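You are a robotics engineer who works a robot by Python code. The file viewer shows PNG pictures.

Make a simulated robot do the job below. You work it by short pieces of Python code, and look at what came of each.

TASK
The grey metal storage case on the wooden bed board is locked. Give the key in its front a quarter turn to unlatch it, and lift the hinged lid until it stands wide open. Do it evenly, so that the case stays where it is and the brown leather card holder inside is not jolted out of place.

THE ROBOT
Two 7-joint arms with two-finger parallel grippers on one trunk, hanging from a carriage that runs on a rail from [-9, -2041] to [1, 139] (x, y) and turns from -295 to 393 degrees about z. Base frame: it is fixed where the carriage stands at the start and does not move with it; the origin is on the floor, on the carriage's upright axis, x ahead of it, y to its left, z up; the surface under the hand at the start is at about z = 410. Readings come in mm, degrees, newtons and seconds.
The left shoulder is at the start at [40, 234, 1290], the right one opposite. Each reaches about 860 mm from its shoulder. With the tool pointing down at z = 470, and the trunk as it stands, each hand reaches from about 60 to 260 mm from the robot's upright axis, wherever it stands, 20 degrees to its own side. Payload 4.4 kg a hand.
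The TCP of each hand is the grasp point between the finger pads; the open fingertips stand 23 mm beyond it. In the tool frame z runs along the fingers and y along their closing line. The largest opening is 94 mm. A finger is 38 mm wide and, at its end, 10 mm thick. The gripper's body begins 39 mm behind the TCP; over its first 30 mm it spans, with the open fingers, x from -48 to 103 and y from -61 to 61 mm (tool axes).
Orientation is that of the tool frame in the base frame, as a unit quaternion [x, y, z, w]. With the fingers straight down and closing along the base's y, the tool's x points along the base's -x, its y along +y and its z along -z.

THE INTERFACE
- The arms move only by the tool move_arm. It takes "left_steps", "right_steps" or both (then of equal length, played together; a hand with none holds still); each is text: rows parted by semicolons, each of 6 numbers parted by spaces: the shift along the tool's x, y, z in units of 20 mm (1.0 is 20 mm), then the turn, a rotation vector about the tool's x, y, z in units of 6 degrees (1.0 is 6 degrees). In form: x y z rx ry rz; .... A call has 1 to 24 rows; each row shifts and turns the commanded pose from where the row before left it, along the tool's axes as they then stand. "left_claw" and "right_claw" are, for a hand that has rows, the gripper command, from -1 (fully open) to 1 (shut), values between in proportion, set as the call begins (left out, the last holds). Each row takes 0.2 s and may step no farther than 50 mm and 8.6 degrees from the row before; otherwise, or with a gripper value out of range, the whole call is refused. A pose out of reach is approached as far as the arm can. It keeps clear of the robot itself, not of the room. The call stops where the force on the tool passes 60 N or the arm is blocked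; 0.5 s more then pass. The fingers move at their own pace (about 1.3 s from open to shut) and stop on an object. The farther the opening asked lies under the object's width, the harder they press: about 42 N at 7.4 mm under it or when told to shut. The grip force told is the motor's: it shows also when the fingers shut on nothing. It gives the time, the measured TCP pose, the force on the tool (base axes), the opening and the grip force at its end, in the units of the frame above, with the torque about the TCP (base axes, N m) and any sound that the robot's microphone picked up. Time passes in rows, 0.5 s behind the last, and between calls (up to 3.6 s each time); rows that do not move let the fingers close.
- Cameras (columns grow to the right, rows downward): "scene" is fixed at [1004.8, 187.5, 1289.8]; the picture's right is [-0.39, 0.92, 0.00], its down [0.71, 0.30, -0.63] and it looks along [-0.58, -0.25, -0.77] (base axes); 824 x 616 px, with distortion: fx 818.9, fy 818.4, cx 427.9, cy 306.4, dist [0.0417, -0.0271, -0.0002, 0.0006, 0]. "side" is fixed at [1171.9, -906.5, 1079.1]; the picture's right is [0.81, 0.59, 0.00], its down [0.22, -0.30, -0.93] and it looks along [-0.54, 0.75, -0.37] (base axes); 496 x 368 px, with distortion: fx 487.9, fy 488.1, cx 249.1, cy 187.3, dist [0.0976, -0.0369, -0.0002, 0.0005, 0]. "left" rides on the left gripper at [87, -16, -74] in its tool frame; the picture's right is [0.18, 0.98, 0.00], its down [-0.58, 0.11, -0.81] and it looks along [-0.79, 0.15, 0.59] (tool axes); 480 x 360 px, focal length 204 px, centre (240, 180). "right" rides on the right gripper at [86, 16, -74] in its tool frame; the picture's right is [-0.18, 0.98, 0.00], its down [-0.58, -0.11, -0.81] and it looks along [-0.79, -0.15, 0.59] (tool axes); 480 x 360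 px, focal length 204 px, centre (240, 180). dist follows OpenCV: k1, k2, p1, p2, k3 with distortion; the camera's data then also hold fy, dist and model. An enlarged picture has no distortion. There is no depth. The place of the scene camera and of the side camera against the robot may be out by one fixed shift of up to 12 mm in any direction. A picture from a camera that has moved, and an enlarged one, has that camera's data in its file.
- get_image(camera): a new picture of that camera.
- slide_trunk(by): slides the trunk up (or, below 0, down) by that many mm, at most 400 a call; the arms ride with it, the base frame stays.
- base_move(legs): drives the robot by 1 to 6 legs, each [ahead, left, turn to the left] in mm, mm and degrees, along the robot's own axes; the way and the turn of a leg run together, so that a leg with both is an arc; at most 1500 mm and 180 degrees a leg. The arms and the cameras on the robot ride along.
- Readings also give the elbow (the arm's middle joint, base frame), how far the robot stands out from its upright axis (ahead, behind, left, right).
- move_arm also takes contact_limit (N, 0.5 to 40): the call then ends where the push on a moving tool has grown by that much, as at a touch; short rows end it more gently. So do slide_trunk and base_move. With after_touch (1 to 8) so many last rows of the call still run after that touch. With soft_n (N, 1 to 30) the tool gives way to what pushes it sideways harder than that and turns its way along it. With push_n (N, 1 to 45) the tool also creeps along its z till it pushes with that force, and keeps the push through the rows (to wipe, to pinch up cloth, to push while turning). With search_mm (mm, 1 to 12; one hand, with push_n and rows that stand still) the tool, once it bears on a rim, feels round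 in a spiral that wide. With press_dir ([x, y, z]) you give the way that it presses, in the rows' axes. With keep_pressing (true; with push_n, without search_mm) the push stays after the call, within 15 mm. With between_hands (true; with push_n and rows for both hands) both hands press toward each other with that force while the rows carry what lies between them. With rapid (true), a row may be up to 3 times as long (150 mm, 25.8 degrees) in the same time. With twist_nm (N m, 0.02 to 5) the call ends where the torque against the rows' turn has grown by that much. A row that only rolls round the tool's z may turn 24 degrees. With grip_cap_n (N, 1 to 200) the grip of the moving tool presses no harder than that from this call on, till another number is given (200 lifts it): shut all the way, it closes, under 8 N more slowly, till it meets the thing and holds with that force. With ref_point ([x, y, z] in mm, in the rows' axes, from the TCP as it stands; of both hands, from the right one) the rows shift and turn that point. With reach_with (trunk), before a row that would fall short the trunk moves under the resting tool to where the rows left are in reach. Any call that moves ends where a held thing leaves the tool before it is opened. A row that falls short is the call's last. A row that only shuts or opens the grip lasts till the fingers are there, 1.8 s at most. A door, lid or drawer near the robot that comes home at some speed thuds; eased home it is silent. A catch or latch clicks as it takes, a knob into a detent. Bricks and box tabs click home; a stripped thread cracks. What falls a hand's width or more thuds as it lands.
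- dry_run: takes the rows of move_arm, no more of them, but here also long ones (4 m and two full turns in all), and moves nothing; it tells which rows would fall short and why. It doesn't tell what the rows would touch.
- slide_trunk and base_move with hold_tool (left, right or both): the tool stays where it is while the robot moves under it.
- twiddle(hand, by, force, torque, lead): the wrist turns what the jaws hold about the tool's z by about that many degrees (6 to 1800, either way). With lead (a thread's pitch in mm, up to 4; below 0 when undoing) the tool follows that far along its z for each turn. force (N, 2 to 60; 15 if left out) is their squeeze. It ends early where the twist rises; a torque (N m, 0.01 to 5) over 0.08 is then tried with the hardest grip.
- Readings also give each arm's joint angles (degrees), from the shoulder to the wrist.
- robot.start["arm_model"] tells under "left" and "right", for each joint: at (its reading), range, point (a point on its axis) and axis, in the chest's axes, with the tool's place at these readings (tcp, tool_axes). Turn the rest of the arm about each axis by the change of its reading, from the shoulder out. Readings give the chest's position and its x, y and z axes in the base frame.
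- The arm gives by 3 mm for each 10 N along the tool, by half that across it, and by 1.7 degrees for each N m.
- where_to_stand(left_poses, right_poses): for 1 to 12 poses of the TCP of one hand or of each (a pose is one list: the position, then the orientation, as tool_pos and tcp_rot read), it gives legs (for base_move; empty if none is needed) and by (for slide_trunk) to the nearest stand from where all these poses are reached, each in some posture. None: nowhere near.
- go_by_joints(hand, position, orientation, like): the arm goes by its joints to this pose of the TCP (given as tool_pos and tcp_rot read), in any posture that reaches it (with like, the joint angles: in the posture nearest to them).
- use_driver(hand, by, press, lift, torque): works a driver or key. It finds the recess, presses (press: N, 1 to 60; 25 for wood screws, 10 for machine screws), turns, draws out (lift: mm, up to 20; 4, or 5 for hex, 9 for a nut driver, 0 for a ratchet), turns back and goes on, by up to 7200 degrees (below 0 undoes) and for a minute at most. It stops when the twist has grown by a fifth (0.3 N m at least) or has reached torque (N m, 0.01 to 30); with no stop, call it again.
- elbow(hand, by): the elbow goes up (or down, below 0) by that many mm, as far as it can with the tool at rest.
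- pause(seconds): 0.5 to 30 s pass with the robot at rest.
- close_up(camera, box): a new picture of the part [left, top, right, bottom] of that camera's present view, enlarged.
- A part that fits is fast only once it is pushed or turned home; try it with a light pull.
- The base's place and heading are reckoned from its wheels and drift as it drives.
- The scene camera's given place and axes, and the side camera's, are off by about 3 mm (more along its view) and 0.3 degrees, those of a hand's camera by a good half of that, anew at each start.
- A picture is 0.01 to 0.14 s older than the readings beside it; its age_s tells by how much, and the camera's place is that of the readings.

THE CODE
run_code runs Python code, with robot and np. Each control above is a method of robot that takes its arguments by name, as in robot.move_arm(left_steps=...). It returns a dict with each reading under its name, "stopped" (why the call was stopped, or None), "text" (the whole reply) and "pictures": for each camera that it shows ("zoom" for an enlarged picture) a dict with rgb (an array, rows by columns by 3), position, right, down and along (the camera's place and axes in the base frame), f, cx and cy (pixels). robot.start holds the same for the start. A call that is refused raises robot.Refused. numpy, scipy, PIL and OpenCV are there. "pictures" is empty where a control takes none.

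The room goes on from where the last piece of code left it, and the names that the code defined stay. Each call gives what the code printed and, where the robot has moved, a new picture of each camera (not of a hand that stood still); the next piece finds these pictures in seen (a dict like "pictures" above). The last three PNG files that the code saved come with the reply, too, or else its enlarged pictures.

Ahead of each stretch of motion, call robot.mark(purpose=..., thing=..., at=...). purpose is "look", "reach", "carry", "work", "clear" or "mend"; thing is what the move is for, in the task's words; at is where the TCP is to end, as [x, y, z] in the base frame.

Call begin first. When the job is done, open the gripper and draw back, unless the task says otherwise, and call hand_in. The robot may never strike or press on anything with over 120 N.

Request:
begin()

```text
The code runs in /workdir/runs/start0.
clock: 0.0
left_tool_pos: [417.6, 162.6, 867.8]
left_tcp_rot: [0.0, 1.0, -0.001, 0.001]
left_contact_force: [0.7, 0.4, -0.7]
left_ft_torque: [0.01, 0.01, 0.01]
left_width: 94.1
left_grip_force: 0.0
left_joint angles: [7.1, 0.2, -11.9, 107.9, 1.8, -114.8, 12.6]
left_elbow: [117.3, 230.9, 920.4]
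right_tool_pos: [437.7, -209.5, 831.8]
right_tcp_rot: [-0.001, 1.0, 0.0, 0.001]
right_contact_force: [0.8, -0.1, -0.8]
right_ft_torque: [-0.01, 0.03, 0.0]
right_width: 93.9
right_grip_force: 0.1
right_joint angles: [13.8, 22.0, -27.8, 100.6, 26.3, -101.9, 30.3]
right_elbow: [151.3, -361.5, 954.8]
trunk travel left (down, up): [-427.0, 343.0]
robot x, y, heading: [1.4, -1.2, -0.0]
stands out: [491.0, 94.0, 292.0, 439.0]
chest position: [-0.4, -1.2, 1289.5]
chest axes: [[1.0, 0.0, 0.0], [0.0, 1.0, 0.0], [0.0, 0.0, 1.0]]
at 0 s; pictures: scene, right, left, side
```

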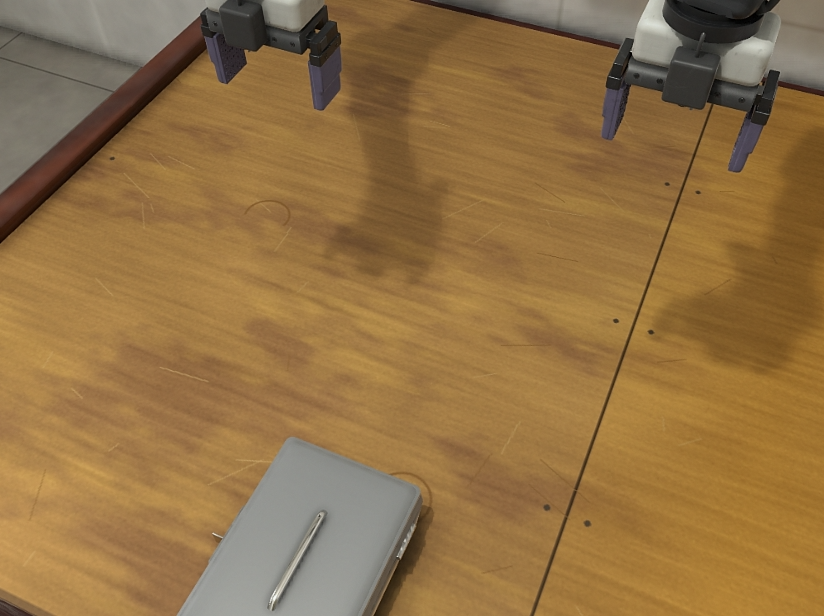

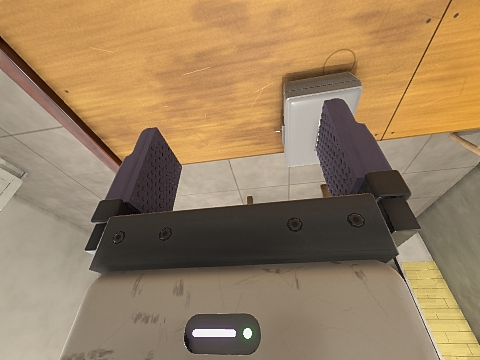

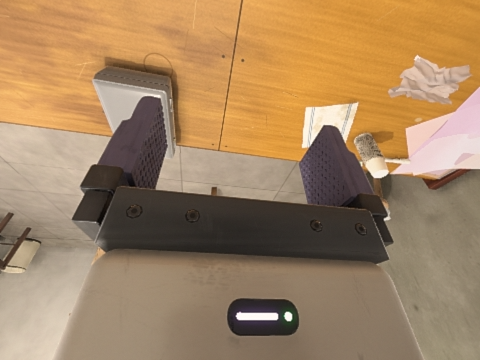

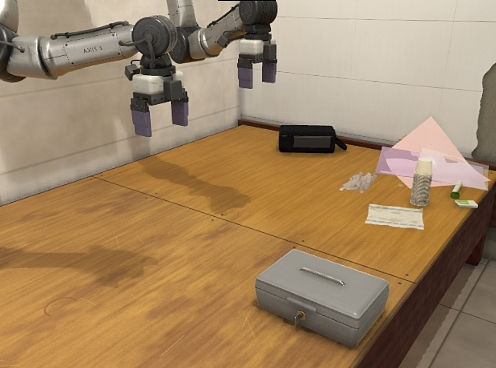

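```python
from PIL import Image
print(robot.start.keys())
print(robot.start['arm_model'])
for k,v in robot.start['pictures'].items():
    print(k,{a:b for a,b in v.items() if a!='rgb'})
z1=robot.close_up(camera='side',box=[240,235,400,355])
z2=robot.close_up(camera='scene',box=[160,410,440,616])
z3=robot.close_up(camera='side',box=[270,285,334,333])
for i,z in enumerate([z1,z2,z3]):
    p=z['pictures']['zoom']; print({a:b for a,b in p.items() if a!='rgb'},p['rgb'].shape)
    Image.fromarray(p['rgb']).save(f'z{i}.png')
```

```text
dict_keys(['stopped', 'text', 'clock', 'left_tool_pos', 'left_tcp_rot', 'left_contact_force', 'left_ft_torque', 'left_width', 'left_grip_force', 'left_joint angles', 'left_elbow', 'right_tool_pos', 'right_tcp_rot', 'right_contact_force', 'right_ft_torque', 'right_width', 'right_grip_force', 'right_joint angles', 'right_elbow', 'trunk travel left (down, up)', 'robot x, y, heading', 'stands out', 'chest position', 'chest axes', 'pictures', 'arm_model'])
{'left': {'at': [7.11, 0.18, -11.93, 107.87, 1.81, -114.79, 12.58], 'range': [[-66.0, 170.0], [-23.0, 147.0], [-147.0, 147.0], [2.0, 144.0], [-164.0, 164.0], [-115.0, 115.0], [-172.0, 172.0]], 'point': [[40.0, 161.4, 0.0], [40.0, 234.4, 0.0], [53.9, 234.7, -111.5], [116.7, 229.1, -367.8], [222.0, 206.6, -352.5], [418.2, 162.8, -259.7], [418.2, 162.8, -314.7]], 'axis': [[0.0, -1.0, 0.0], [0.9923, 0.0, 0.1238], [-0.1238, -0.0032, 0.9923], [-0.2047, -0.9784, -0.0287], [-0.8861, 0.1977, -0.4192], [-0.2178, -0.976, -0.0001], [0.0, 0.0, 1.0]], 'slides': [False, False, False, False, False, False, False], 'tcp': [418.2, 162.8, -421.7], 'tool_axes': [[-1.0, 0.0, 0.0], [0.0, 1.0, 0.0], [0.0, 0.0, -1.0]]}, 'right': {'at': [13.84, 22.0, -27.78, 100.6, 26.25, -101.94, 30.3], 'range': [[-66.0, 170.0], [-23.0, 147.0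], [-147.0, 147.0], [2.0, 144.0], [-164.0, 164.0], [-115.0, 115.0], [-172.0, 172.0]], 'point': [[40.0, -161.4, 0.0], [40.0, -234.3, 0.0], [64.9, -276.4, -101.1], [151.2, -361.1, -335.8], [251.2, -318.7, -341.7], [438.2, -209.5, -295.9], [438.2, -209.5, -350.9]], 'axis': [[0.0, -1.0, 0.0], [-0.971, 0.0, -0.2392], [0.2218, -0.3746, -0.9003], [0.3733, -0.8203, 0.4333], [0.8447, 0.4937, 0.2069], [0.5045, -0.8634, 0.0006], [0.0003, -0.0005, -1.0]], 'slides': [False, False, False, False, False, False, False], 'tcp': [438.2, -209.6, -457.9], 'tool_axes': [[-1.0, 0.0, -0.0003], [0.0, 1.0, -0.0005], [0.0003, -0.0005, -1.0]]}}
scene {'position': array([1004.8,  187.5, 1289.8]), 'right': array([-0.392,  0.92 ,  0.   ]), 'down': array([ 0.7122,  0.3035, -0.633 ]), 'along': array([-0.5823, -0.2481, -0.7742]), 'f': 818.9, 'cx': 427.9, 'cy': 306.4, 'fy': 818.4, 'dist': array([ 0.0417, -0.0271, -0.0002,  0.0006,  0.    ]), 'model': 'radial', 'age_s': 0.099}
right {'position': array([ 353. , -193.4,  906.7]), 'right': array([ 0.1854,  0.9827, -0.0015]), 'down': array([ 0.5825, -0.1086,  0.8055]), 'along': array([ 0.7914, -0.1502, -0.5926]), 'f': 204.1, 'cx': 240.0, 'cy': 180.0, 'age_s': 0.034}
left {'position': array([331. , 146.7, 943.8]), 'right': array([-1.829e-01,  9.831e-01, -2.000e-04]), 'down': array([0.5814, 0.1083, 0.8064]), 'along': array([ 0.7928,  0.1474, -0.5914]), 'f': 204.1, 'cx': 240.0, 'cy': 180.0, 'age_s': 0.029}
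side {'position': array([1171.9, -906.5, 1079.1]), 'right': array([0.8105, 0.5857, 0.    ]), 'down': array([ 0.2185, -0.3024, -0.9278]), 'along': array([-0.5434,  0.752 , -0.3731]), 'f': 487.9, 'cx': 249.1, 'cy': 187.3, 'fy': 488.1, 'dist': array([ 0.0976, -0.0369, -0.0002,  0.0005,  0.    ]), 'model': 'radial', 'age_s': 0.109}
{'position': array([1171.9, -906.5, 1079.1]), 'right': array([0.8105, 0.5857, 0.    ]), 'down': array([ 0.2185, -0.3024, -0.9278]), 'along': array([-0.5434,  0.752 , -0.3731]), 'f': 1516.1, 'cx': 29.9, 'cy': -146.8, 'age_s': 0.109} (369, 496, 3)
{'position': array([1004.8,  187.5, 1289.8]), 'right': array([-0.392,  0.92 ,  0.   ]), 'down': array([ 0.7122,  0.3035, -0.633 ]), 'along': array([-0.5823, -0.2481, -0.7742]), 'f': 2419.4, 'cx': 788.1, 'cy': -301.4, 'age_s': 0.099} (613, 824, 3)
{'position': array([1171.9, -906.5, 1079.1]), 'right': array([0.8105, 0.5857, 0.    ]), 'down': array([ 0.2185, -0.3024, -0.9278]), 'along': array([-0.5434,  0.752 , -0.3731]), 'f': 3799.2, 'cx': -160.9, 'cy': -755.7, 'age_s': 0.109} (369, 496, 3)
at 0 s; pictures: z0.png, z1.png, z2.png
```

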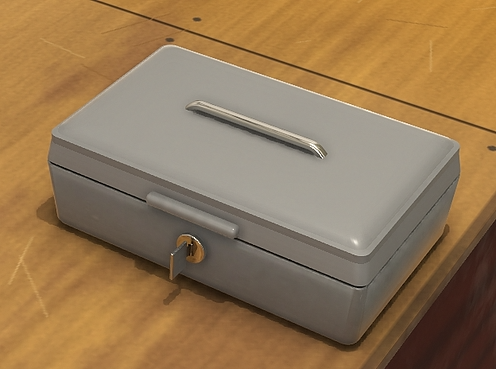

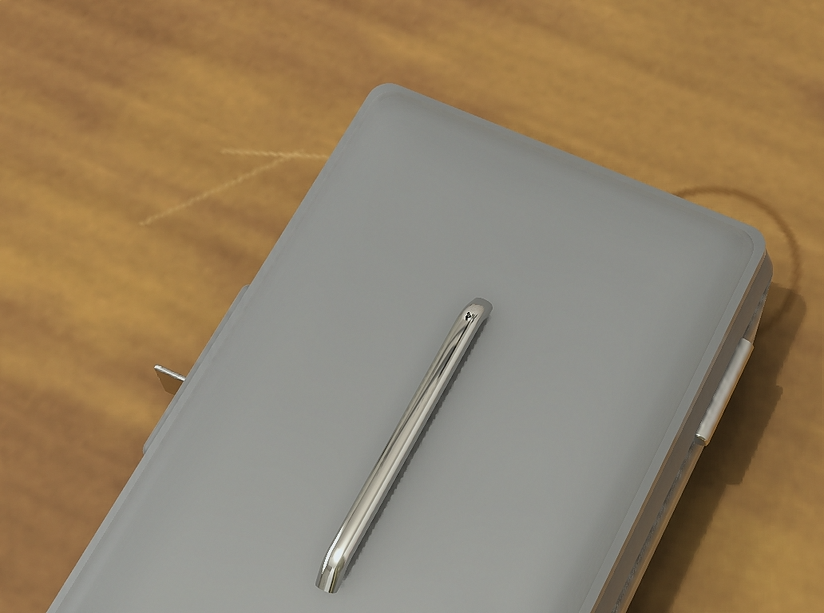

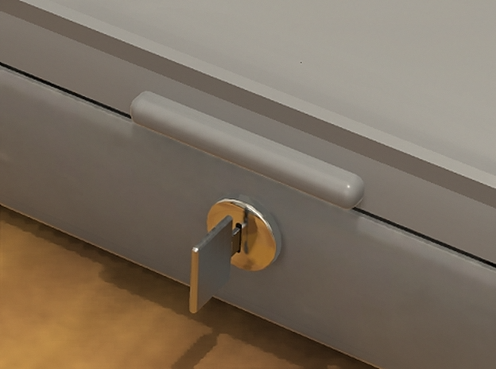

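```python
import cv2
from scipy.spatial.transform import Rotation as R
def ray(p,u,v):
    if 'dist' in p:
        K=np.array([[p['f'],0,p['cx']],[0,p['fy'],p['cy']],[0,0,1]])
        x,y=cv2.undistortPoints(np.array([[[u,v]]],float),K,np.array(p['dist']))[0,0]
    else:
        x=(u-p['cx'])/p['f'];y=(v-p['cy'])/p['f']
    d=np.array(p['along'])+x*np.array(p['right'])+y*np.array(p['down'])
    return np.array(p['position'],float),d/np.linalg.norm(d)
def tri(*rs):
    A=np.zeros((3,3));b=np.zeros(3)
    for o,d in rs:
        M=np.eye(3)-np.outer(d,d);A+=M;b+=M@o
    x=np.linalg.solve(A,b)
    return x,[float(np.linalg.norm(np.cross(x-o,d))) for o,d in rs]
def onz(r,z):
    o,d=r;return o+d*(z-o[2])/d[2]
def proj(p,X):
    X=np.array(X,float)-p['position']
    x=X@p['right']/(X@p['along']);y=X@p['down']/(X@p['along'])
    if 'dist' in p:
        k1,k2,p1,p2,k3=p['dist'];r2=x*x+y*y
        s=1+k1*r2+k2*r2*r2
        x,y=x*s+2*p1*x*y+p2*(r2+2*x*x),y*s+p1*(r2+2*y*y)+2*p2*x*y
    return np.array([p['cx']+p['f']*x,p['cy']+p.get('fy',p['f'])*y]).T
np.set_printoptions(precision=2,suppress=True,linewidth=150)
P1=z1['pictures']['zoom'];P2=z2['pictures']['zoom'];P3=z3['pictures']['zoom']
print('corner near front',tri(ray(P1,53,130),ray(P2,381,84)))
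print('corner near back',tri(ray(P1,168,44),ray(P2,765,233)))
print('handle near',tri(ray(P1,190,105),ray(P2,479,305)))
print('handle far',tri(ray(P1,324,156),ray(P2,326,588)))
print('key top',tri(ray(P3,195,249),ray(P2,156,368)))
def zoom(cam,box,name=None,up=1):
    p=robot.close_up(camera=cam,box=box)['pictures']['zoom']
    if name:
        im=Image.fromarray(p['rgb'])
        if up!=1: im=im.resize((int(im.width*up),int(im.height*up)),Image.BICUBIC)
        im.save(name)
    return p
P4=zoom('right',[260,60,400,180],'z4.png',2)
P5=zoom('left',[80,50,220,170],'z5.png',2)
P6=zoom('scene',[190,495,290,575],'z6.png')
print(P4['rgb'].shape)
```

```text
corner near front (array([ 636.06, -137.24,  487.9 ]), [0.4495403221313693, 0.44954032213132694])
corner near back (array([636.22,  21.17, 487.22]), [1.2142919437856772, 1.214291943785559])
handle near (array([703.71, -59.26, 494.31]), [0.511170501605622, 0.5111705016057578])
handle far (array([810.93, -59.7 , 491.98]), [0.735981054440948, 0.7359810544410166])
key top (array([ 755.78, -169.27,  451.96]), [0.5871312567397354, 0.5871312567398318])
(360, 480, 3)
at 0 s; pictures: z4.png, z5.png, z6.png
```

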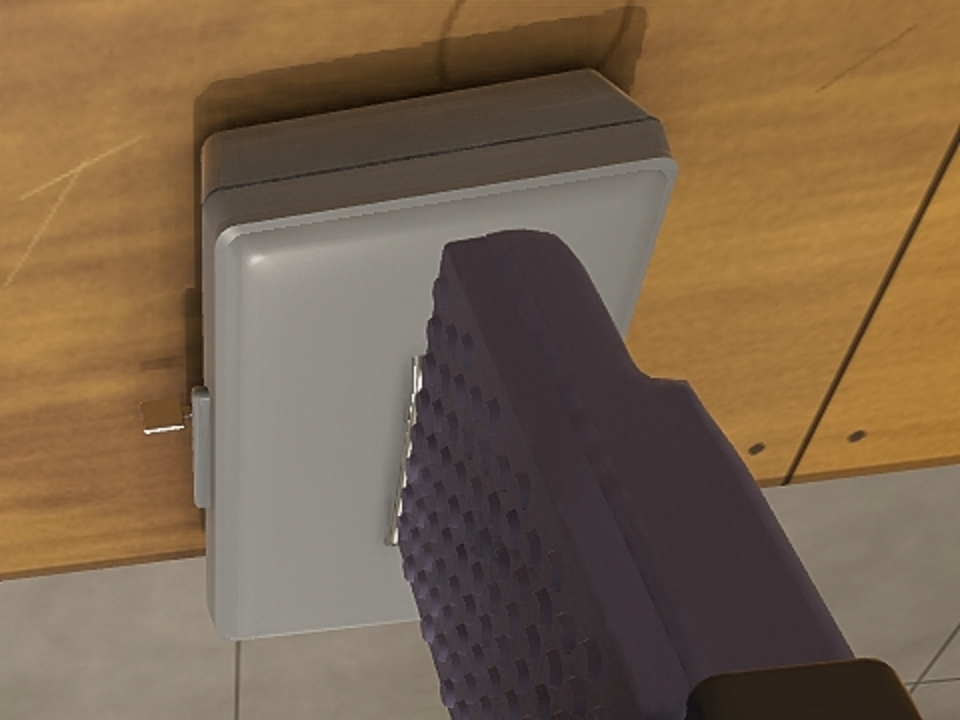

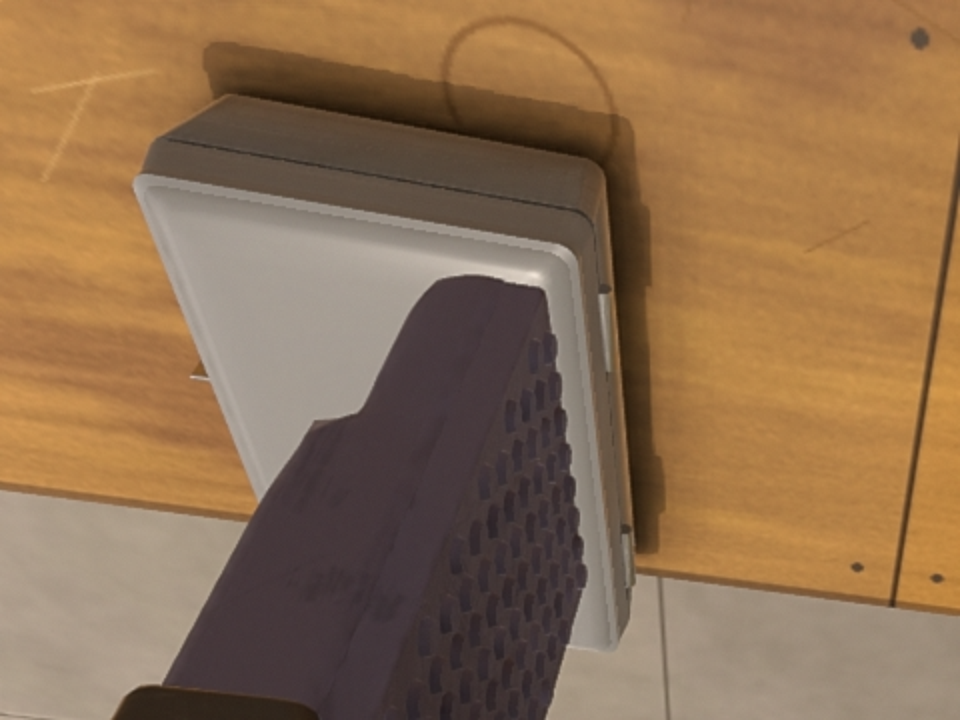

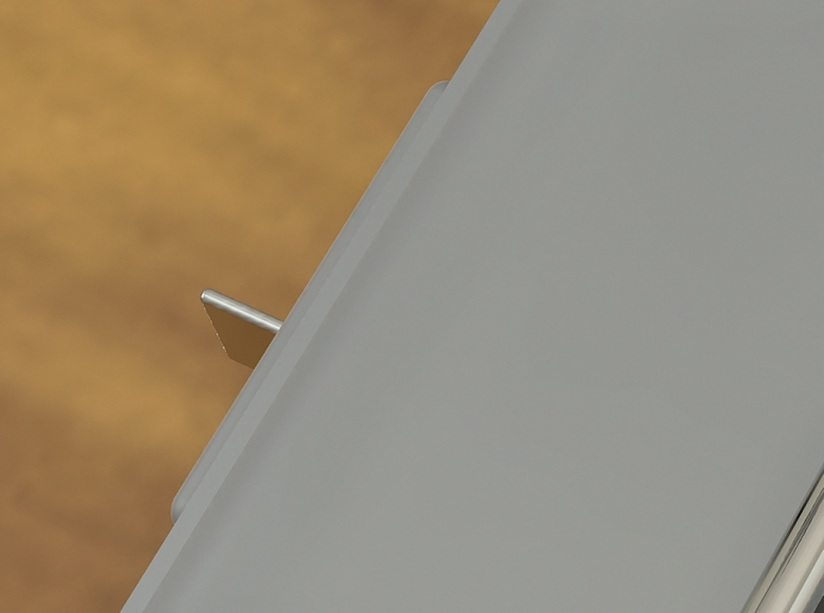

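```python
G1=zoom('scene',[185,0,355,127],'g1.png')
G2=zoom('scene',[560,0,810,187],'g2.png')
G3=zoom('side',[90,20,250,140],'g3.png',2)
S=robot.start['pictures']
for uv in [(430,3),(620,47),(820,93),(5,235),(205,45),(0,590),(45,614)]:
    print(uv,onz(ray(S['scene'],*uv),410))
for uv in [(0,205),(240,125),(492,180),(355,366)]:
    print(uv,onz(ray(S['side'],*uv),410))
```

```text
(430, 3) [-371.34 -394.5   410.  ]
(620, 47) [-369.65  -10.39  410.  ]
(820, 93) [-365.83  345.01  410.  ]
(5, 235) [ 462.96 -724.11  410.  ]
(205, 45) [ -72.93 -723.14  410.  ]
(0, 590) [ 884.47 -362.54  410.  ]
(45, 614) [ 886.35 -301.39  410.  ]
(0, 205) [-378.21 -167.52  410.  ]
(240, 125) [-367.37 1140.17  410.  ]
(492, 180) [ 889.59 1032.11  410.  ]
(355, 366) [ 896.11 -180.04  410.  ]
at 0 s; pictures: g1.png, g2.png, g3.png
```

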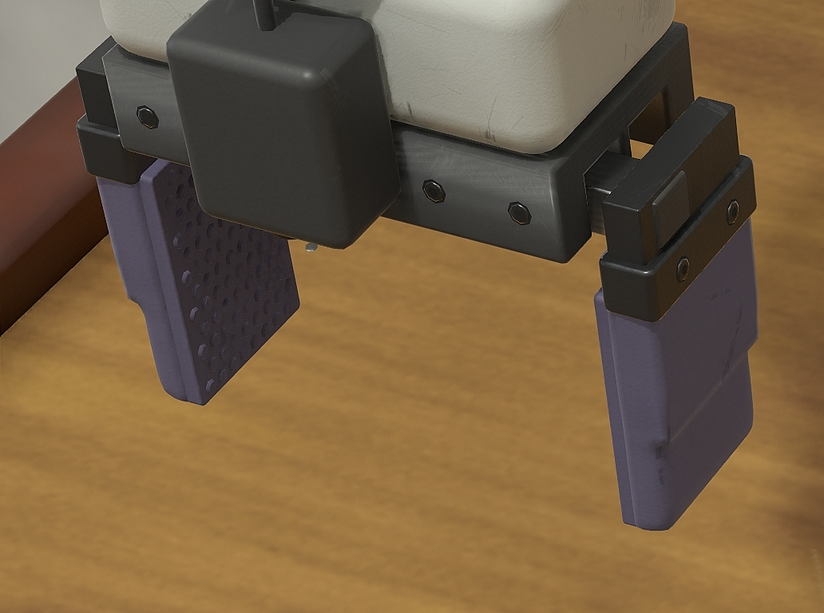

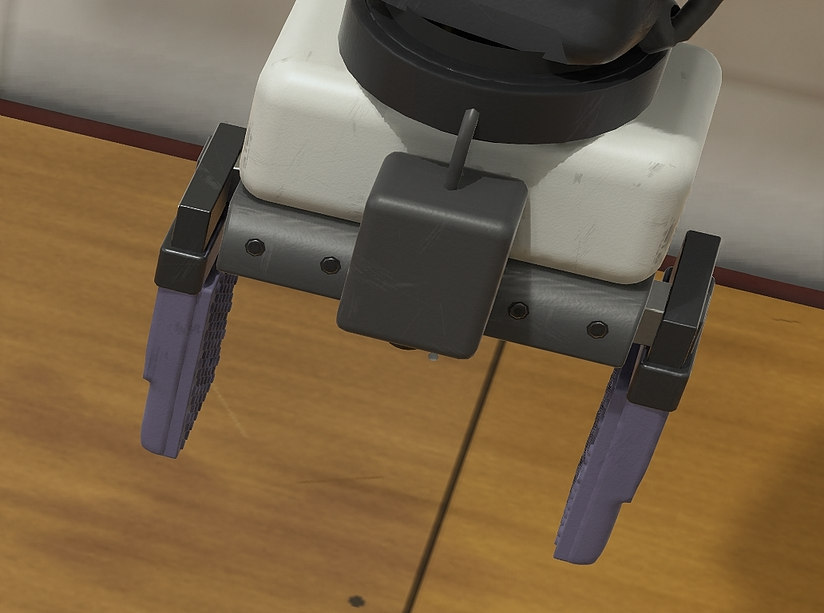

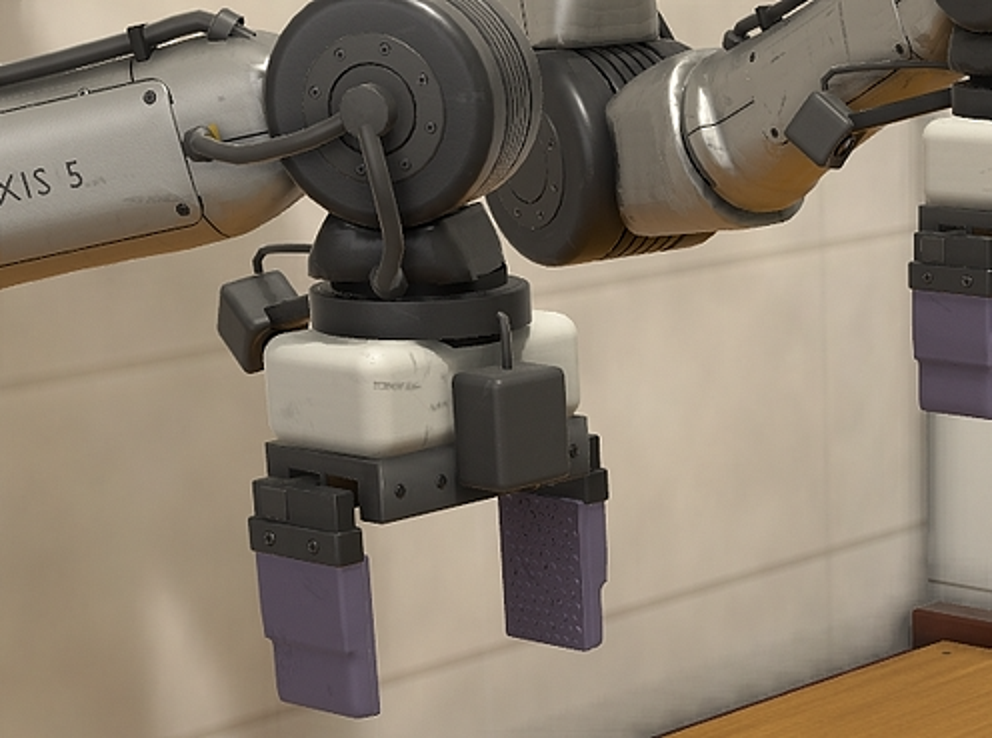

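```python
st=robot.start
def T(r,h): return np.array(r[h+'_tool_pos'],float),R.from_quat(r[h+'_tcp_rot']).as_matrix()
pr,Rr=T(st,'right');pl,Rl=T(st,'left')
obs=[(G1,pr+Rr@[-19,-47,23],(203,404)),(G1,pr+Rr@[19,-47,23],(299,306)),(G1,pr+Rr@[-19,47,23],(625,523)),
(G2,pl+Rl@[-19,-47,23],(176,458)),(G2,pl+Rl@[-19,47,23],(554,558)),
(G3,pr+Rr@[19,47,23],(253,317)),(G3,pr+Rr@[-19,47,23],(292,325.5)),(G3,pr+Rr@[-19,-47,23],(190,356.5))]
for p,X,uv in obs:
    o,d=ray(p,*uv); e=(X-o)-d*((X-o)@d)
    print(proj(p,X),uv,e)
x,e=tri(ray(G1,625,523),ray(G3,292,325.5));print(Rr.T@(x-pr),e)
x,e=tri(ray(G1,203,404),ray(G3,190,356.5));print(Rr.T@(x-pr),e)
# body features
for n,a,b in [('rail -y front bottom',(122,148),(383,522)),('rail -y front top',(103,55),(380,461)),('rail +y front top',(554,172),(586,417)),('box bottom -y',(202,208),(497,489)),('box bottom +y',(346,248),(568,473))]:
    x,e=tri(ray(G1,*a),ray(G3,b[0]/2,b[1]/2));print(n,Rr.T@(x-pr),e)
K1=zoom('right',[262,115,302,145],'k1.png',2)
K2=zoom('side',[280,300,320,330],'k2.png',2)
K3=zoom('side',[245,240,400,355],'k3.png',2)
```

```text
[214.56 386.32] (203, 404) [-3.24  1.26  2.49]
[312.06 285.26] (299, 306) [-3.72  1.51  3.09]
[628.27 498.81] (625, 523) [-2.96 -0.41  3.63]
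[181.61 439.33] (176, 458) [-3.04 -0.03  3.83]
[550.79 535.15] (554, 558) [-3.28 -2.51  3.99]
[243.52 317.52] (253, 317) [-4.69 -4.71 -0.07]
[283.25 325.53] (292, 325.5) [-4.4  -4.11  0.21]
[183.04 356.01] (190, 356.5) [-3.09 -3.13  0.56]
[-25.26  49.57  23.04] [0.5206986265088869, 0.5206986265087657]
[-24.78 -46.13  22.85] [0.30017171615942845, 0.30017171615940386]
rail -y front bottom [-32.4  -45.44 -39.66] [0.6910173702897614, 0.6910173702899838]
rail -y front top [-32.46 -44.91 -58.79] [0.5724787805805983, 0.5724787805805652]
rail +y front top [-32.5   48.86 -58.15] [0.7469617599460092, 0.7469617599460792]
box bottom -y [-52.11 -14.26 -46.86] [0.9780303055343547, 0.9780303055344619]
box bottom +y [-53.56  16.68 -47.18] [0.7578227652474575, 0.7578227652476994]
at 0 s; pictures: k1.png, k2.png, k3.png
```

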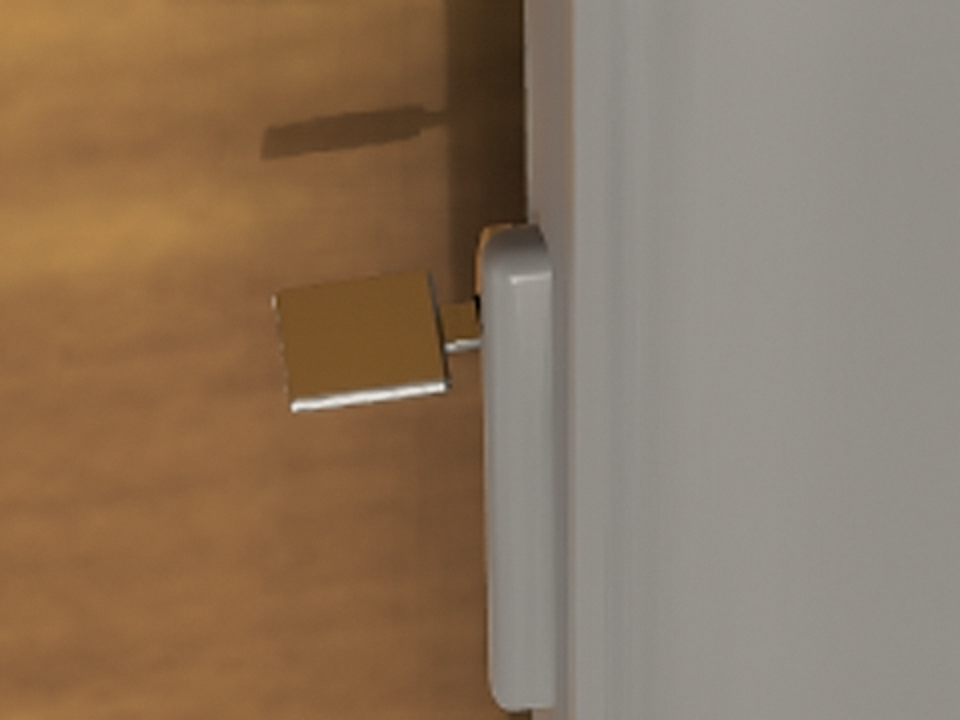

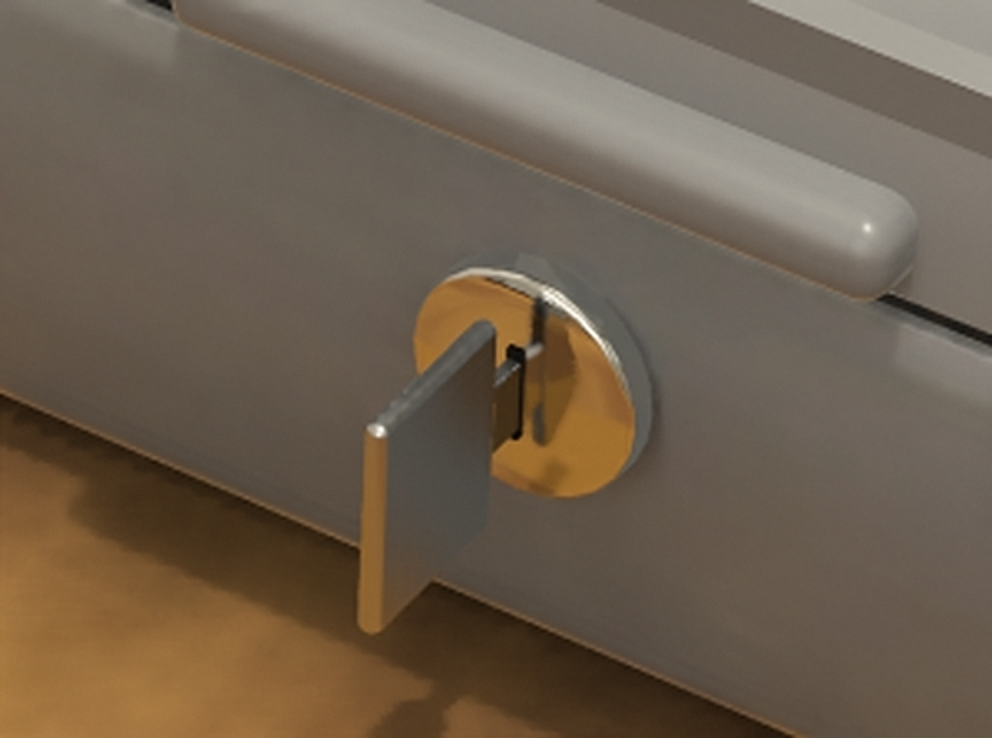

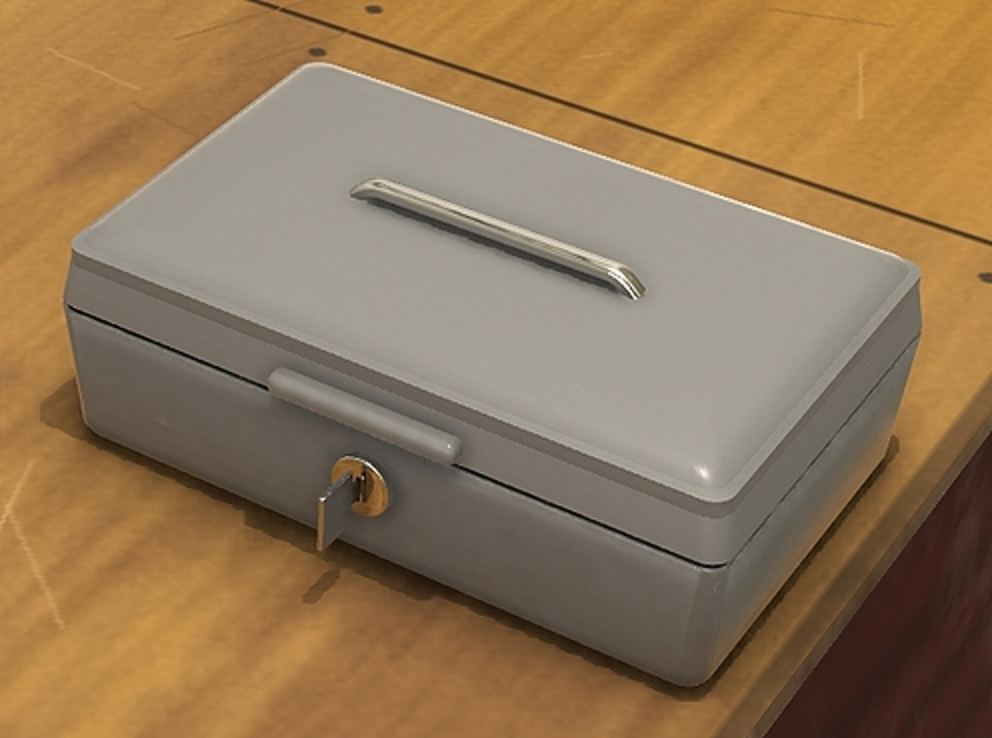

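```python
SH=np.array([-6,-1.5,0.])
def rf(p,u,v,s=1):
    o,d=ray(p,u/s,v/s);return o+SH,d
def rh(p,u,v,s=1): return ray(p,u/s,v/s)
def onp(r,ax,val):
    o,d=r;return o+d*(val-o[ax])/d[ax]
print('key outer top',tri(rf(K2,376,428,2),rf(P6,205,294)),tri(rf(K2,376,428,2),rf(P6,205,294),rh(K1,292,408,2)))
print('key outer bot',tri(rf(K2,370,632,2),rf(P6,228,356)),tri(rf(K2,370,632,2),rf(P6,228,356),rh(K1,273,296,2)))
print('key inner top',tri(rf(K2,487,322,2),rh(K1,448,387,2)))
print('handle near',tri(rf(K3,352,192,2),rf(P2,481,302)))
print('screws',tri(rf(K3,317,51,2),rf(S['scene'],547,507.5)),tri(rf(K3,374,9,2),rf(S['scene'],587,523)))
print('screw w/ left cam',tri(rf(K3,317,51,2),rf(S['scene'],547,507.5),rh(P5,920,38,2)))
print('screw edge',tri(rf(K3,987,277,2),rh(P4,757,449,2),rh(P5,857,567,2)),tri(rh(P4,757,449,2),rh(P5,857,567,2)))
print('hinge near end',tri(rf(P2,748,342),rh(P5,604,290,2)))
print('hinge far end',tri(rf(P2,702,441),rh(P5,611,370,2)))
kx=749.8
for n,uv in [('outer top',(376,426)),('outer bot',(370,633)),('inner top',(487,321)),('inner bot',(486,530)),('slot top',(516,346)),('slot bot',(516,440)),('lock centre',(524,383))]:
    print(n,onp(rf(K2,*uv,2),0,kx))
for n,uv in [('seam l',(100,320)),('seam r',(680,558)),('bottom l',(110,446)),('bottom r',(670,684)),('top l',(100,258)),('top r',(690,497))]:
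    print(n,onp(rf(K3,*uv,2),1,-142))
print('lip near',tri(rf(K3,272,378,2),rf(P6,432,85),rh(K1,485,265,2)))
print('lip far',tri(rf(K3,452,447,2),rf(P6,172,510),rh(K1,495,705,2)))
for uv in [(75,243),(716,502),(920,270),(317,62)]: print(onz(rf(K3,*uv,2),487.5))
for uv in [(372,92),(48,611),(400,85),(750,226),(765,250),(592,611)]: print(onz(rf(P2,*uv),487.5))
```

```text
key outer top (array([ 749.62, -170.96,  452.14]), [0.8419334323689994, 0.8419334323691009]) (array([ 749.99, -170.73,  452.76]), [0.944104129747787, 1.007712208355594, 0.7075628762775757])
key outer bot (array([ 750.23, -171.49,  432.01]), [0.7823623616145104, 0.7823623616141221]) (array([ 750.39, -171.13,  432.31]), [0.8196672686652188, 0.9200557646925522, 0.6263906239141394])
key inner top (array([ 750.86, -152.42,  452.18]), [0.6087311542529756, 0.6087311542529731])
handle near (array([695.4 , -61.41, 491.96]), [0.38892195831941007, 0.3889219583196756])
screws (array([559.16, 147.75, 410.41]), [0.08389823644793745, 0.08389823644794403]) (array([559.88, 195.25, 410.84]), [0.41388566094109497, 0.41388566094135476])
screw w/ left cam (array([557.88, 147.98, 409.03]), [1.315941400651019, 0.5468705810411559, 1.3552636005867442])
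screw edge (array([857.61, 146.22, 409.1 ]), [1.0125142367752749, 1.7765610960654572, 2.6605472014264127]) (array([853.93, 144.95, 412.21]), [1.9214502033790462, 1.9214502033787708])
hinge near end (array([659.28,  25.47, 461.64]), [0.05001223617256972, 0.05001223617255761])
hinge far end (array([699.76,  25.37, 461.97]), [0.16990395950376255, 0.16990395950378878])
outer top [ 749.8  -169.76  451.16]
outer bot [ 749.8  -169.3   429.85]
inner top [ 749.8  -151.49  450.84]
inner bot [ 749.8  -149.97  428.48]
slot top [ 749.8  -146.2   445.14]
slot bot [ 749.8  -145.42  435.  ]
lock centre [ 749.8  -144.48  440.31]
seam l [ 643.92 -142.    462.1 ]
seam r [ 861.06 -142.    460.51]
bottom l [ 648.7  -142.    412.02]
bottom r [ 861.67 -142.    412.69]
top l [ 643.65 -142.    486.97]
top r [ 862.42 -142.    483.77]
lip near (array([ 717.  , -149.54,  472.72]), [0.8646404077019615, 0.874424568748985, 0.19220806118942502])
lip far (array([ 783.7 , -149.43,  473.36]), [1.072665680020081, 0.8867157572693941, 0.341319412815709])
[ 631.76 -139.96  487.5 ]
[ 871.74 -144.45  487.5 ]
[874.34  14.5  487.5 ]
[633.66  18.57 487.5 ]
[ 633.77 -140.52  487.5 ]
[ 845.29 -142.77  487.5 ]
[ 626.96 -132.25  487.5 ]
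[628.62  13.23 487.5 ]
[635.2   22.03 487.5 ]
[775.48  21.08 487.5 ]
at 0 s; pictures: none, as the robot has not moved
```

```python
AM=st['arm_model']
def fk(h,q):
    m=AM[h];Rm=np.eye(3);t=np.zeros(3);pts=[]
    for a,p,q0,qi in zip(m['axis'],m['point'],m['at'],q):
        a=np.array(a)/np.linalg.norm(a);p=np.array(p)
        pts.append(Rm@p+t)
        Ri=R.from_rotvec(a*np.radians(qi-q0)).as_matrix()
        t=Rm@(p-Ri@p)+t;Rm=Rm@Ri
    return Rm@np.array(m['tcp'])+t,Rm@np.array(m['tool_axes']).T,np.array(pts)
def Rx(a):return R.from_euler('x',a,degrees=True).as_matrix()
def Ry(a):return R.from_euler('y',a,degrees=True).as_matrix()
def Rz(a):return R.from_euler('z',a,degrees=True).as_matrix()
KEY=np.array([750.,-161.,441.]);YAW=-0.5
def keypose(phi,th=65,dy=-5.5,dr=-6,back=0,key=None,yaw=None):
    key=KEY if key is None else key; yaw=YAW if yaw is None else yaw
    c,s=np.cos(np.radians(th)),np.sin(np.radians(th))
    z=np.array([0,c,-s]);x=np.array([0,-s,-c]);M=np.column_stack([x,np.cross(z,x),z])
    p=np.array([0,dy,dr])-(23+back)*z
    Q=Rz(yaw)@Ry(phi)
    return key+Q@p,Q@M
def boxpts(lo,hi,n=9):
    g=np.stack(np.meshgrid(*[np.linspace(a,b,n) for a,b in zip(lo,hi)]),-1).reshape(-1,3);return g
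def hand(w):
    d={}
    for s in(-1,1):
        d[f'tip{s}']=boxpts([-19,s*w/2,0],[19,s*(w/2+10),23],13)
        d[f'fin{s}']=boxpts([-20,s*w/2,-55],[20,s*(w/2+14),0])
    d['rail']=boxpts([-27,-48,-95],[27,48,-39],15)
    d['box']=boxpts([-48,-16,-85],[-27,16,-46])
    d['cam']=boxpts([70,-3,-95],[105,35,-57])
    d['wrist']=boxpts([-45,-45,-207],[45,45,-117])
    return d
OB={'board':([-370,-720,300],[890,1100,410]),'case':([629,-142.5,410],[872,22,489]),'lip':([715,-151,464],[785,-142,474]),'lock':([738,-145.7,429],[762,-142,453])}
def clear(p,M,w,n=3):
    out=[]
    for k,g in hand(w).items():
        X=g@M.T+p
        for o,(lo,hi) in OB.items():
            d=np.maximum(np.array(lo)-X,X-np.array(hi))
            sd=np.linalg.norm(np.maximum(d,0),axis=1)+np.minimum(d.max(1),0)
            out.append((round(float(sd.min()),1),k,o))
    return sorted(out)[:n]
for th in(58,62,66):
    for phi,w in[(0,30),(38,3),(38,29),(-45,29),(-55,3)]:
        p,M=keypose(phi,th,yaw=0);wr=p-162*M[:,2]
        print(th,phi,w,clear(p,M,w),wr,round(np.linalg.norm(wr-[235,-240,863])))
HINGE=np.array([750,25.2,461.7])
def lidpose(a,rel=15,tcp=(-160,482),x=750):
    c,s=np.cos(np.radians(rel)),np.sin(np.radians(rel))
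    M=np.column_stack([[-1,0,0],[0,s,c],[0,c,-s]])
    Q=Rx(-a)
    return HINGE+Q@(np.array([x,*tcp])-HINGE),Q@M
def PQ(p,M): return [float(v) for v in p]+[float(v) for v in R.from_matrix(M).as_quat()]
poses=[PQ(*keypose(f,62)) for f in(0,38,-48)]+[PQ(*lidpose(a,r)) for a,r in[(0,15),(50,10),(90,0),(115,0)]]
print(robot.where_to_stand(right_poses=poses)['text'])
print(robot.where_to_stand(right_poses=poses[:1])['text'])
for e in(2,10,20,30,40,50):
    _,_,pts=fk('right',[0,0,0,e,0,0,0]);print(e,np.linalg.norm(pts[5]-pts[1]))
```

```text
58 0 30 [(5.6, 'tip-1', 'lock'), (5.6, 'tip1', 'lock'), (7.9, 'tip-1', 'case')] [ 750.   -264.54  591.89] 583
58 38 3 [(4.7, 'tip-1', 'lock'), (4.7, 'tip1', 'lock'), (7.4, 'tip1', 'lip')] [ 842.9  -264.54  559.9 ] 680
58 38 29 [(2.6, 'tip1', 'lip'), (3.3, 'tip-1', 'board'), (4.7, 'tip1', 'lock')] [ 842.9  -264.54  559.9 ] 680
58 -45 29 [(1.5, 'tip-1', 'lip'), (2.3, 'tip1', 'board'), (4.8, 'tip-1', 'lock')] [ 643.31 -264.54  547.69] 516
58 -55 3 [(4.7, 'tip-1', 'lock'), (4.7, 'tip1', 'lock'), (5.9, 'cam', 'board')] [ 626.4  -264.54  527.55] 516
62 0 30 [(5.0, 'tip-1', 'lock'), (5.0, 'tip1', 'lock'), (7.2, 'tip-1', 'case')] [ 750.   -253.35  598.35] 579
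62 38 3 [(4.0, 'tip-1', 'lock'), (4.0, 'tip1', 'lock'), (6.6, 'tip1', 'lip')] [ 846.87 -253.35  564.99] 681
62 38 29 [(2.2, 'tip1', 'lip'), (4.0, 'tip1', 'lock'), (4.2, 'tip-1', 'board')] [ 846.87 -253.35  564.99] 681
62 -45 29 [(1.3, 'tip-1', 'lip'), (3.1, 'tip1', 'board'), (4.0, 'tip-1', 'lock')] [ 638.74 -253.35  552.26] 510
62 -55 3 [(4.0, 'tip-1', 'lock'), (4.0, 'tip1', 'lock'), (7.2, 'tip-1', 'case')] [ 621.11 -253.35  531.25] 509
66 0 30 [(4.6, 'tip-1', 'lock'), (4.6, 'tip1', 'lock'), (6.6, 'fin-1', 'lip')] [ 750.   -241.75  604.01] 576
66 38 3 [(3.4, 'tip-1', 'lock'), (3.4, 'tip1', 'lock'), (5.6, 'tip1', 'lip')] [ 850.36 -241.75  569.45] 682
66 38 29 [(1.6, 'tip1', 'lip'), (3.4, 'tip1', 'lock'), (3.5, 'tip-1', 'lock')] [ 850.36 -241.75  569.45] 682
66 -45 29 [(0.9, 'tip-1', 'lip'), (3.4, 'tip-1', 'lock'), (3.4, 'tip1', 'lock')] [ 634.74 -241.75  556.26] 504
66 -55 3 [(3.4, 'tip-1', 'lock'), (3.4, 'tip1', 'lock'), (6.3, 'tip-1', 'lip')] [ 616.47 -241.75  534.5 ] 503
legs: None
by: None
legs: [[-0.4, -79.4, 0.0], [0.0, 0.0, 60.0]]
by: -400.0
2 700.9739791585935
10 702.7909790147489
20 700.2710841209378
30 692.4477752738688
40 679.3814909714379
50 661.1732684509652
at 0 s; pictures: scene, side
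```

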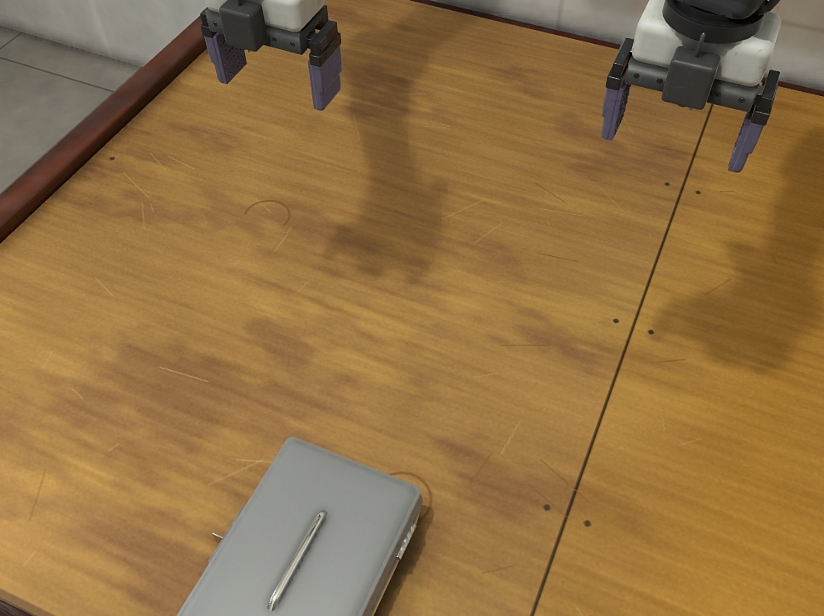

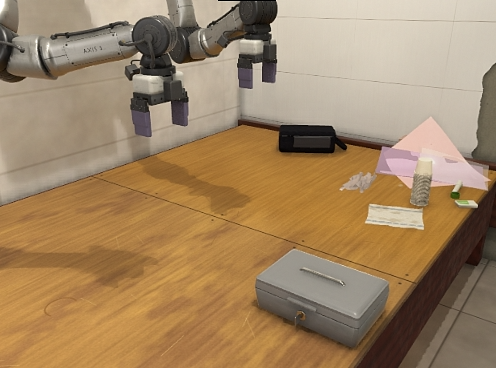

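```python
for f in(20,25,30,35,40,-50):
    print(f,robot.where_to_stand(right_poses=[PQ(*keypose(f,62))])['text'].replace('\n',' '))
for a,r in[(0,15),(50,10),(90,0),(115,0),(115,-20)]:
    print(a,r,robot.where_to_stand(right_poses=[PQ(*lidpose(a,r))])['text'].replace('\n',' '))
print(robot.where_to_stand(right_poses=[PQ(*keypose(f,62)) for f in(0,25,-48)]+[PQ(*lidpose(a,r)) for a,r in[(0,15),(50,10),(90,0),(115,-10)]])['text'])
from scipy.optimize import least_squares
def ik(h,p,M,chest,hd,q0,wreg=0.02):
    C=Rz(hd);pc=C.T@(p-chest);Mc=C.T@M
    lo,hi=np.array(AM[h]['range']).T
    def f(q):
        a,b,_=fk(h,q);return np.r_[a-pc,R.from_matrix(Mc.T@b).as_rotvec()*300,wreg*(q-q0)]
    s=least_squares(f,np.clip(q0,lo+.01,hi-.01),bounds=(lo,hi))
    return s.x,np.linalg.norm(s.fun[:6]),chest+C@fk(h,s.x)[2][3]
from scipy.spatial.transform import Slerp
def interp(A,B,n):
    sl=Slerp([0,1],R.from_matrix([A[1],B[1]]))
    return [(A[0]+(B[0]-A[0])*t,sl(t).as_matrix()) for t in np.linspace(0,1,n+1)[1:]]
for hd,y in[(65,-160),(75,-200)]:
    print('heading',hd)
    chest=np.array([-1.5,y,863.]);q=np.array(AM['right']['at'])
    a,b,_=fk('right',q);cur=(chest+Rz(hd)@a,Rz(hd)@b)
    for n,tg in [('k0',keypose(0,62)),('k35',keypose(35,62)),('k-45',keypose(-45,62)),('k10',keypose(10,62)),('l0',lidpose(0,15)),('l50',lidpose(50,10)),('l90',lidpose(90,0)),('l115',lidpose(115,-5))]:
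        for pp in interp(cur,tg,10): q,e,el=ik('right',*pp,chest,hd,q)
        cur=tg;print(n,q.round(0),round(e,1),el)
```

```text
20 legs: [[-0.4, -79.4, 0.0], [0.0, 0.0, 60.0]] by: -400.0
25 legs: [[-1.0, -229.4, 0.0], [0.0, 0.0, 90.0]] by: -400.0
30 legs: None by: None
35 legs: None by: None
40 legs: None by: None
-50 legs: [[0.0, 0.0, 60.0]] by: -400.0
0 15 legs: [[-0.7, -154.4, 0.0], [0.0, 0.0, 60.0]] by: -400.0
50 10 legs: [[0.0, 0.0, 60.0]] by: -400.0
90 0 legs: [[0.0, 0.0, 60.0]] by: -400.0
115 0 legs: [[0.6, 136.2, 0.0], [0.0, 0.0, 60.0]] by: -400.0
115 -20 legs: [[0.3, 69.9, 0.0], [0.0, 0.0, 60.0]] by: -400.0
legs: [[-1.0, -229.4, 0.0], [0.0, 0.0, 90.0]]
by: -400.0
heading 65
k0 [-28.  54.  31.  78.  84. -65. -60.] 0.0 [ 477.35 -422.38  665.36]
k35 [  3.  58.  11.  40.  96. -98. -66.] 0.0 [ 536.2  -321.34  672.34]
k-45 [-31.  33.  37.  96.  40. -36. -61.] 0.0 [ 371.98 -438.64  591.33]
k10 [-20.  53.  30.  70.  85. -78. -61.] 0.0 [ 486.98 -394.86  652.3 ]
l0 [-14.  38.  46.  63. 113. -76.  -3.] 0.0 [ 433.36 -370.38  585.25]
l50 [-25.  66.  34.  91.  87. -73.  51.] 0.0 [ 531.06 -400.7   730.5 ]
l90 [  41.   62.  -24.   76.   64. -104.   64.] 0.0 [ 583.15 -227.38  741.02]
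l115 [  62.   44.  -42.   49.   46. -114.   56.] 0.0 [560.97 -88.72 752.54]
heading 75
k0 [-41.  48.  43.  80.  85. -63. -59.] 0.0 [ 483.52 -429.35  671.85]
k35 [-18.  58.  27.  44. 103. -94. -64.] 0.0 [ 541.93 -336.    678.32]
k-45 [-38.  28.  46.  98.  39. -35. -58.] 0.0 [ 377.61 -445.32  596.45]
k10 [-34.  49.  44.  72.  87. -76. -60.] 0.0 [ 492.81 -403.76  658.56]
l0 [-24.  35.  56.  65. 116. -74.  -3.] 0.0 [ 436.04 -381.38  588.3 ]
l50 [-45.  61.  54.  93.  88. -71.  52.] 0.0 [ 537.03 -406.55  736.39]
l90 [-54. 100.  37.  78.  99. -74.  69.] 0.0 [ 609.51 -237.88  891.77]
l115 [-66. 138.   0.  56. 146. -68.  54.] 10.1 [546.42 -29.19 947.57]
at 0 s; pictures: scene, side
```

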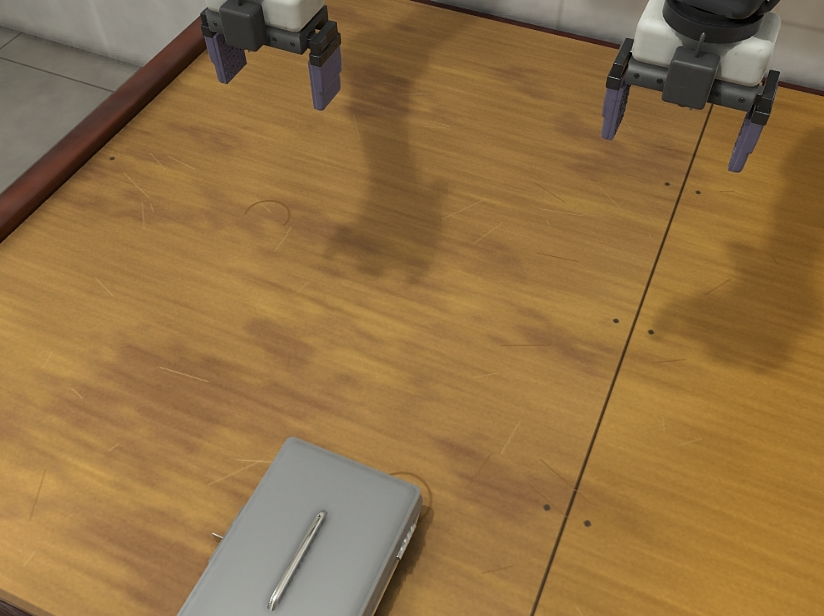

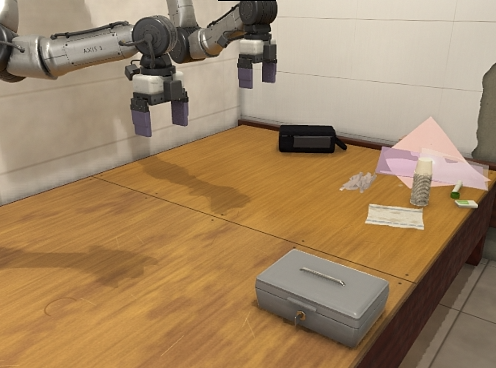

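```python
def rows(start,poses):
    p,M=start;out=[]
    for q,N in poses:
        out.append(' '.join(f'{v:.5f}' for v in np.r_[M.T@(q-p)/20,np.degrees(R.from_matrix(M.T@N).as_rotvec())/6]));p,M=q,N
    return '; '.join(out)
def ease(n):
    t=np.linspace(0,1,n+1)[1:];return t*t*(3-2*t)
def path(A,B,n):
    sl=Slerp([0,1],R.from_matrix([A[1],B[1]]))
    return [(A[0]+(B[0]-A[0])*t,sl(min(t,1)).as_matrix()) for t in ease(n)]
def claw(w): return 1-2*w/94
robot.mark(purpose='reach',thing='key of the storage case',at=[float(v) for v in keypose(0,62)[0]])
r=robot.base_move(legs=[[-0.7,-169,0],[0,0,68]]);print(r['text'])
pre=keypose(0,62,back=75)
A=T(r,'right');B=(np.array([pre[0][0],pre[0][1],A[0][2]]),pre[1])
C=np.array(r['chest axes']).T;ch=np.array(r['chest position'])
q=np.array(r['left_joint angles']);q[0]+=22;q[5]+=5
a,b,_=fk('left',q);L=(ch+C@a,C@b);print(L)
rr=rows(A,path(A,B,22));lr=rows(T(r,'left'),path(T(r,'left'),L,22))
print(robot.dry_run(right_steps=rr,left_steps=lr)['text'])
```

```text
clock: 4.3
left_tool_pos: [0.1, 279.8, 868.6]
left_tcp_rot: [-0.564, 0.826, 0.0, 0.0]
left_contact_force: [0.0, 0.4, -0.5]
left_ft_torque: [-0.01, -0.01, 0.02]
left_width: 94.1
left_grip_force: 0.0
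left_joint angles: [7.1, 0.2, -11.9, 107.9, 1.8, -114.8, 12.6]
left_elbow: [-172.4, 25.7, 920.3]
right_tool_pos: [352.6, 164.4, 832.9]
right_tcp_rot: [-0.564, 0.826, -0.001, 0.0]
right_contact_force: [0.0, -0.6, -0.1]
right_ft_torque: [0.0, -0.01, 0.0]
right_width: 93.9
right_grip_force: 0.1
right_joint angles: [13.9, 22.0, -27.8, 100.6, 26.2, -102.0, 30.3]
right_elbow: [389.9, -158.6, 953.6]
trunk travel left (down, up): [-427.0, 343.0]
robot x, y, heading: [-1.1, -166.2, 69.0]
stands out: [491.0, 94.0, 292.0, 438.0]
chest position: [-1.9, -168.0, 1290.1]
chest axes: [[0.3632, 0.9317, 0.0], [-0.9317, 0.3632, 0.0002], [0.0002, -0.0001, 1.0]]
(array([  52.7 ,  412.97, 1046.61]), array([[-0.32, -0.93,  0.18],
       [-0.83,  0.37,  0.41],
       [-0.45, -0.02, -0.89]]))
every row is in reach
at 4 s; pictures: scene, right, left, side
```

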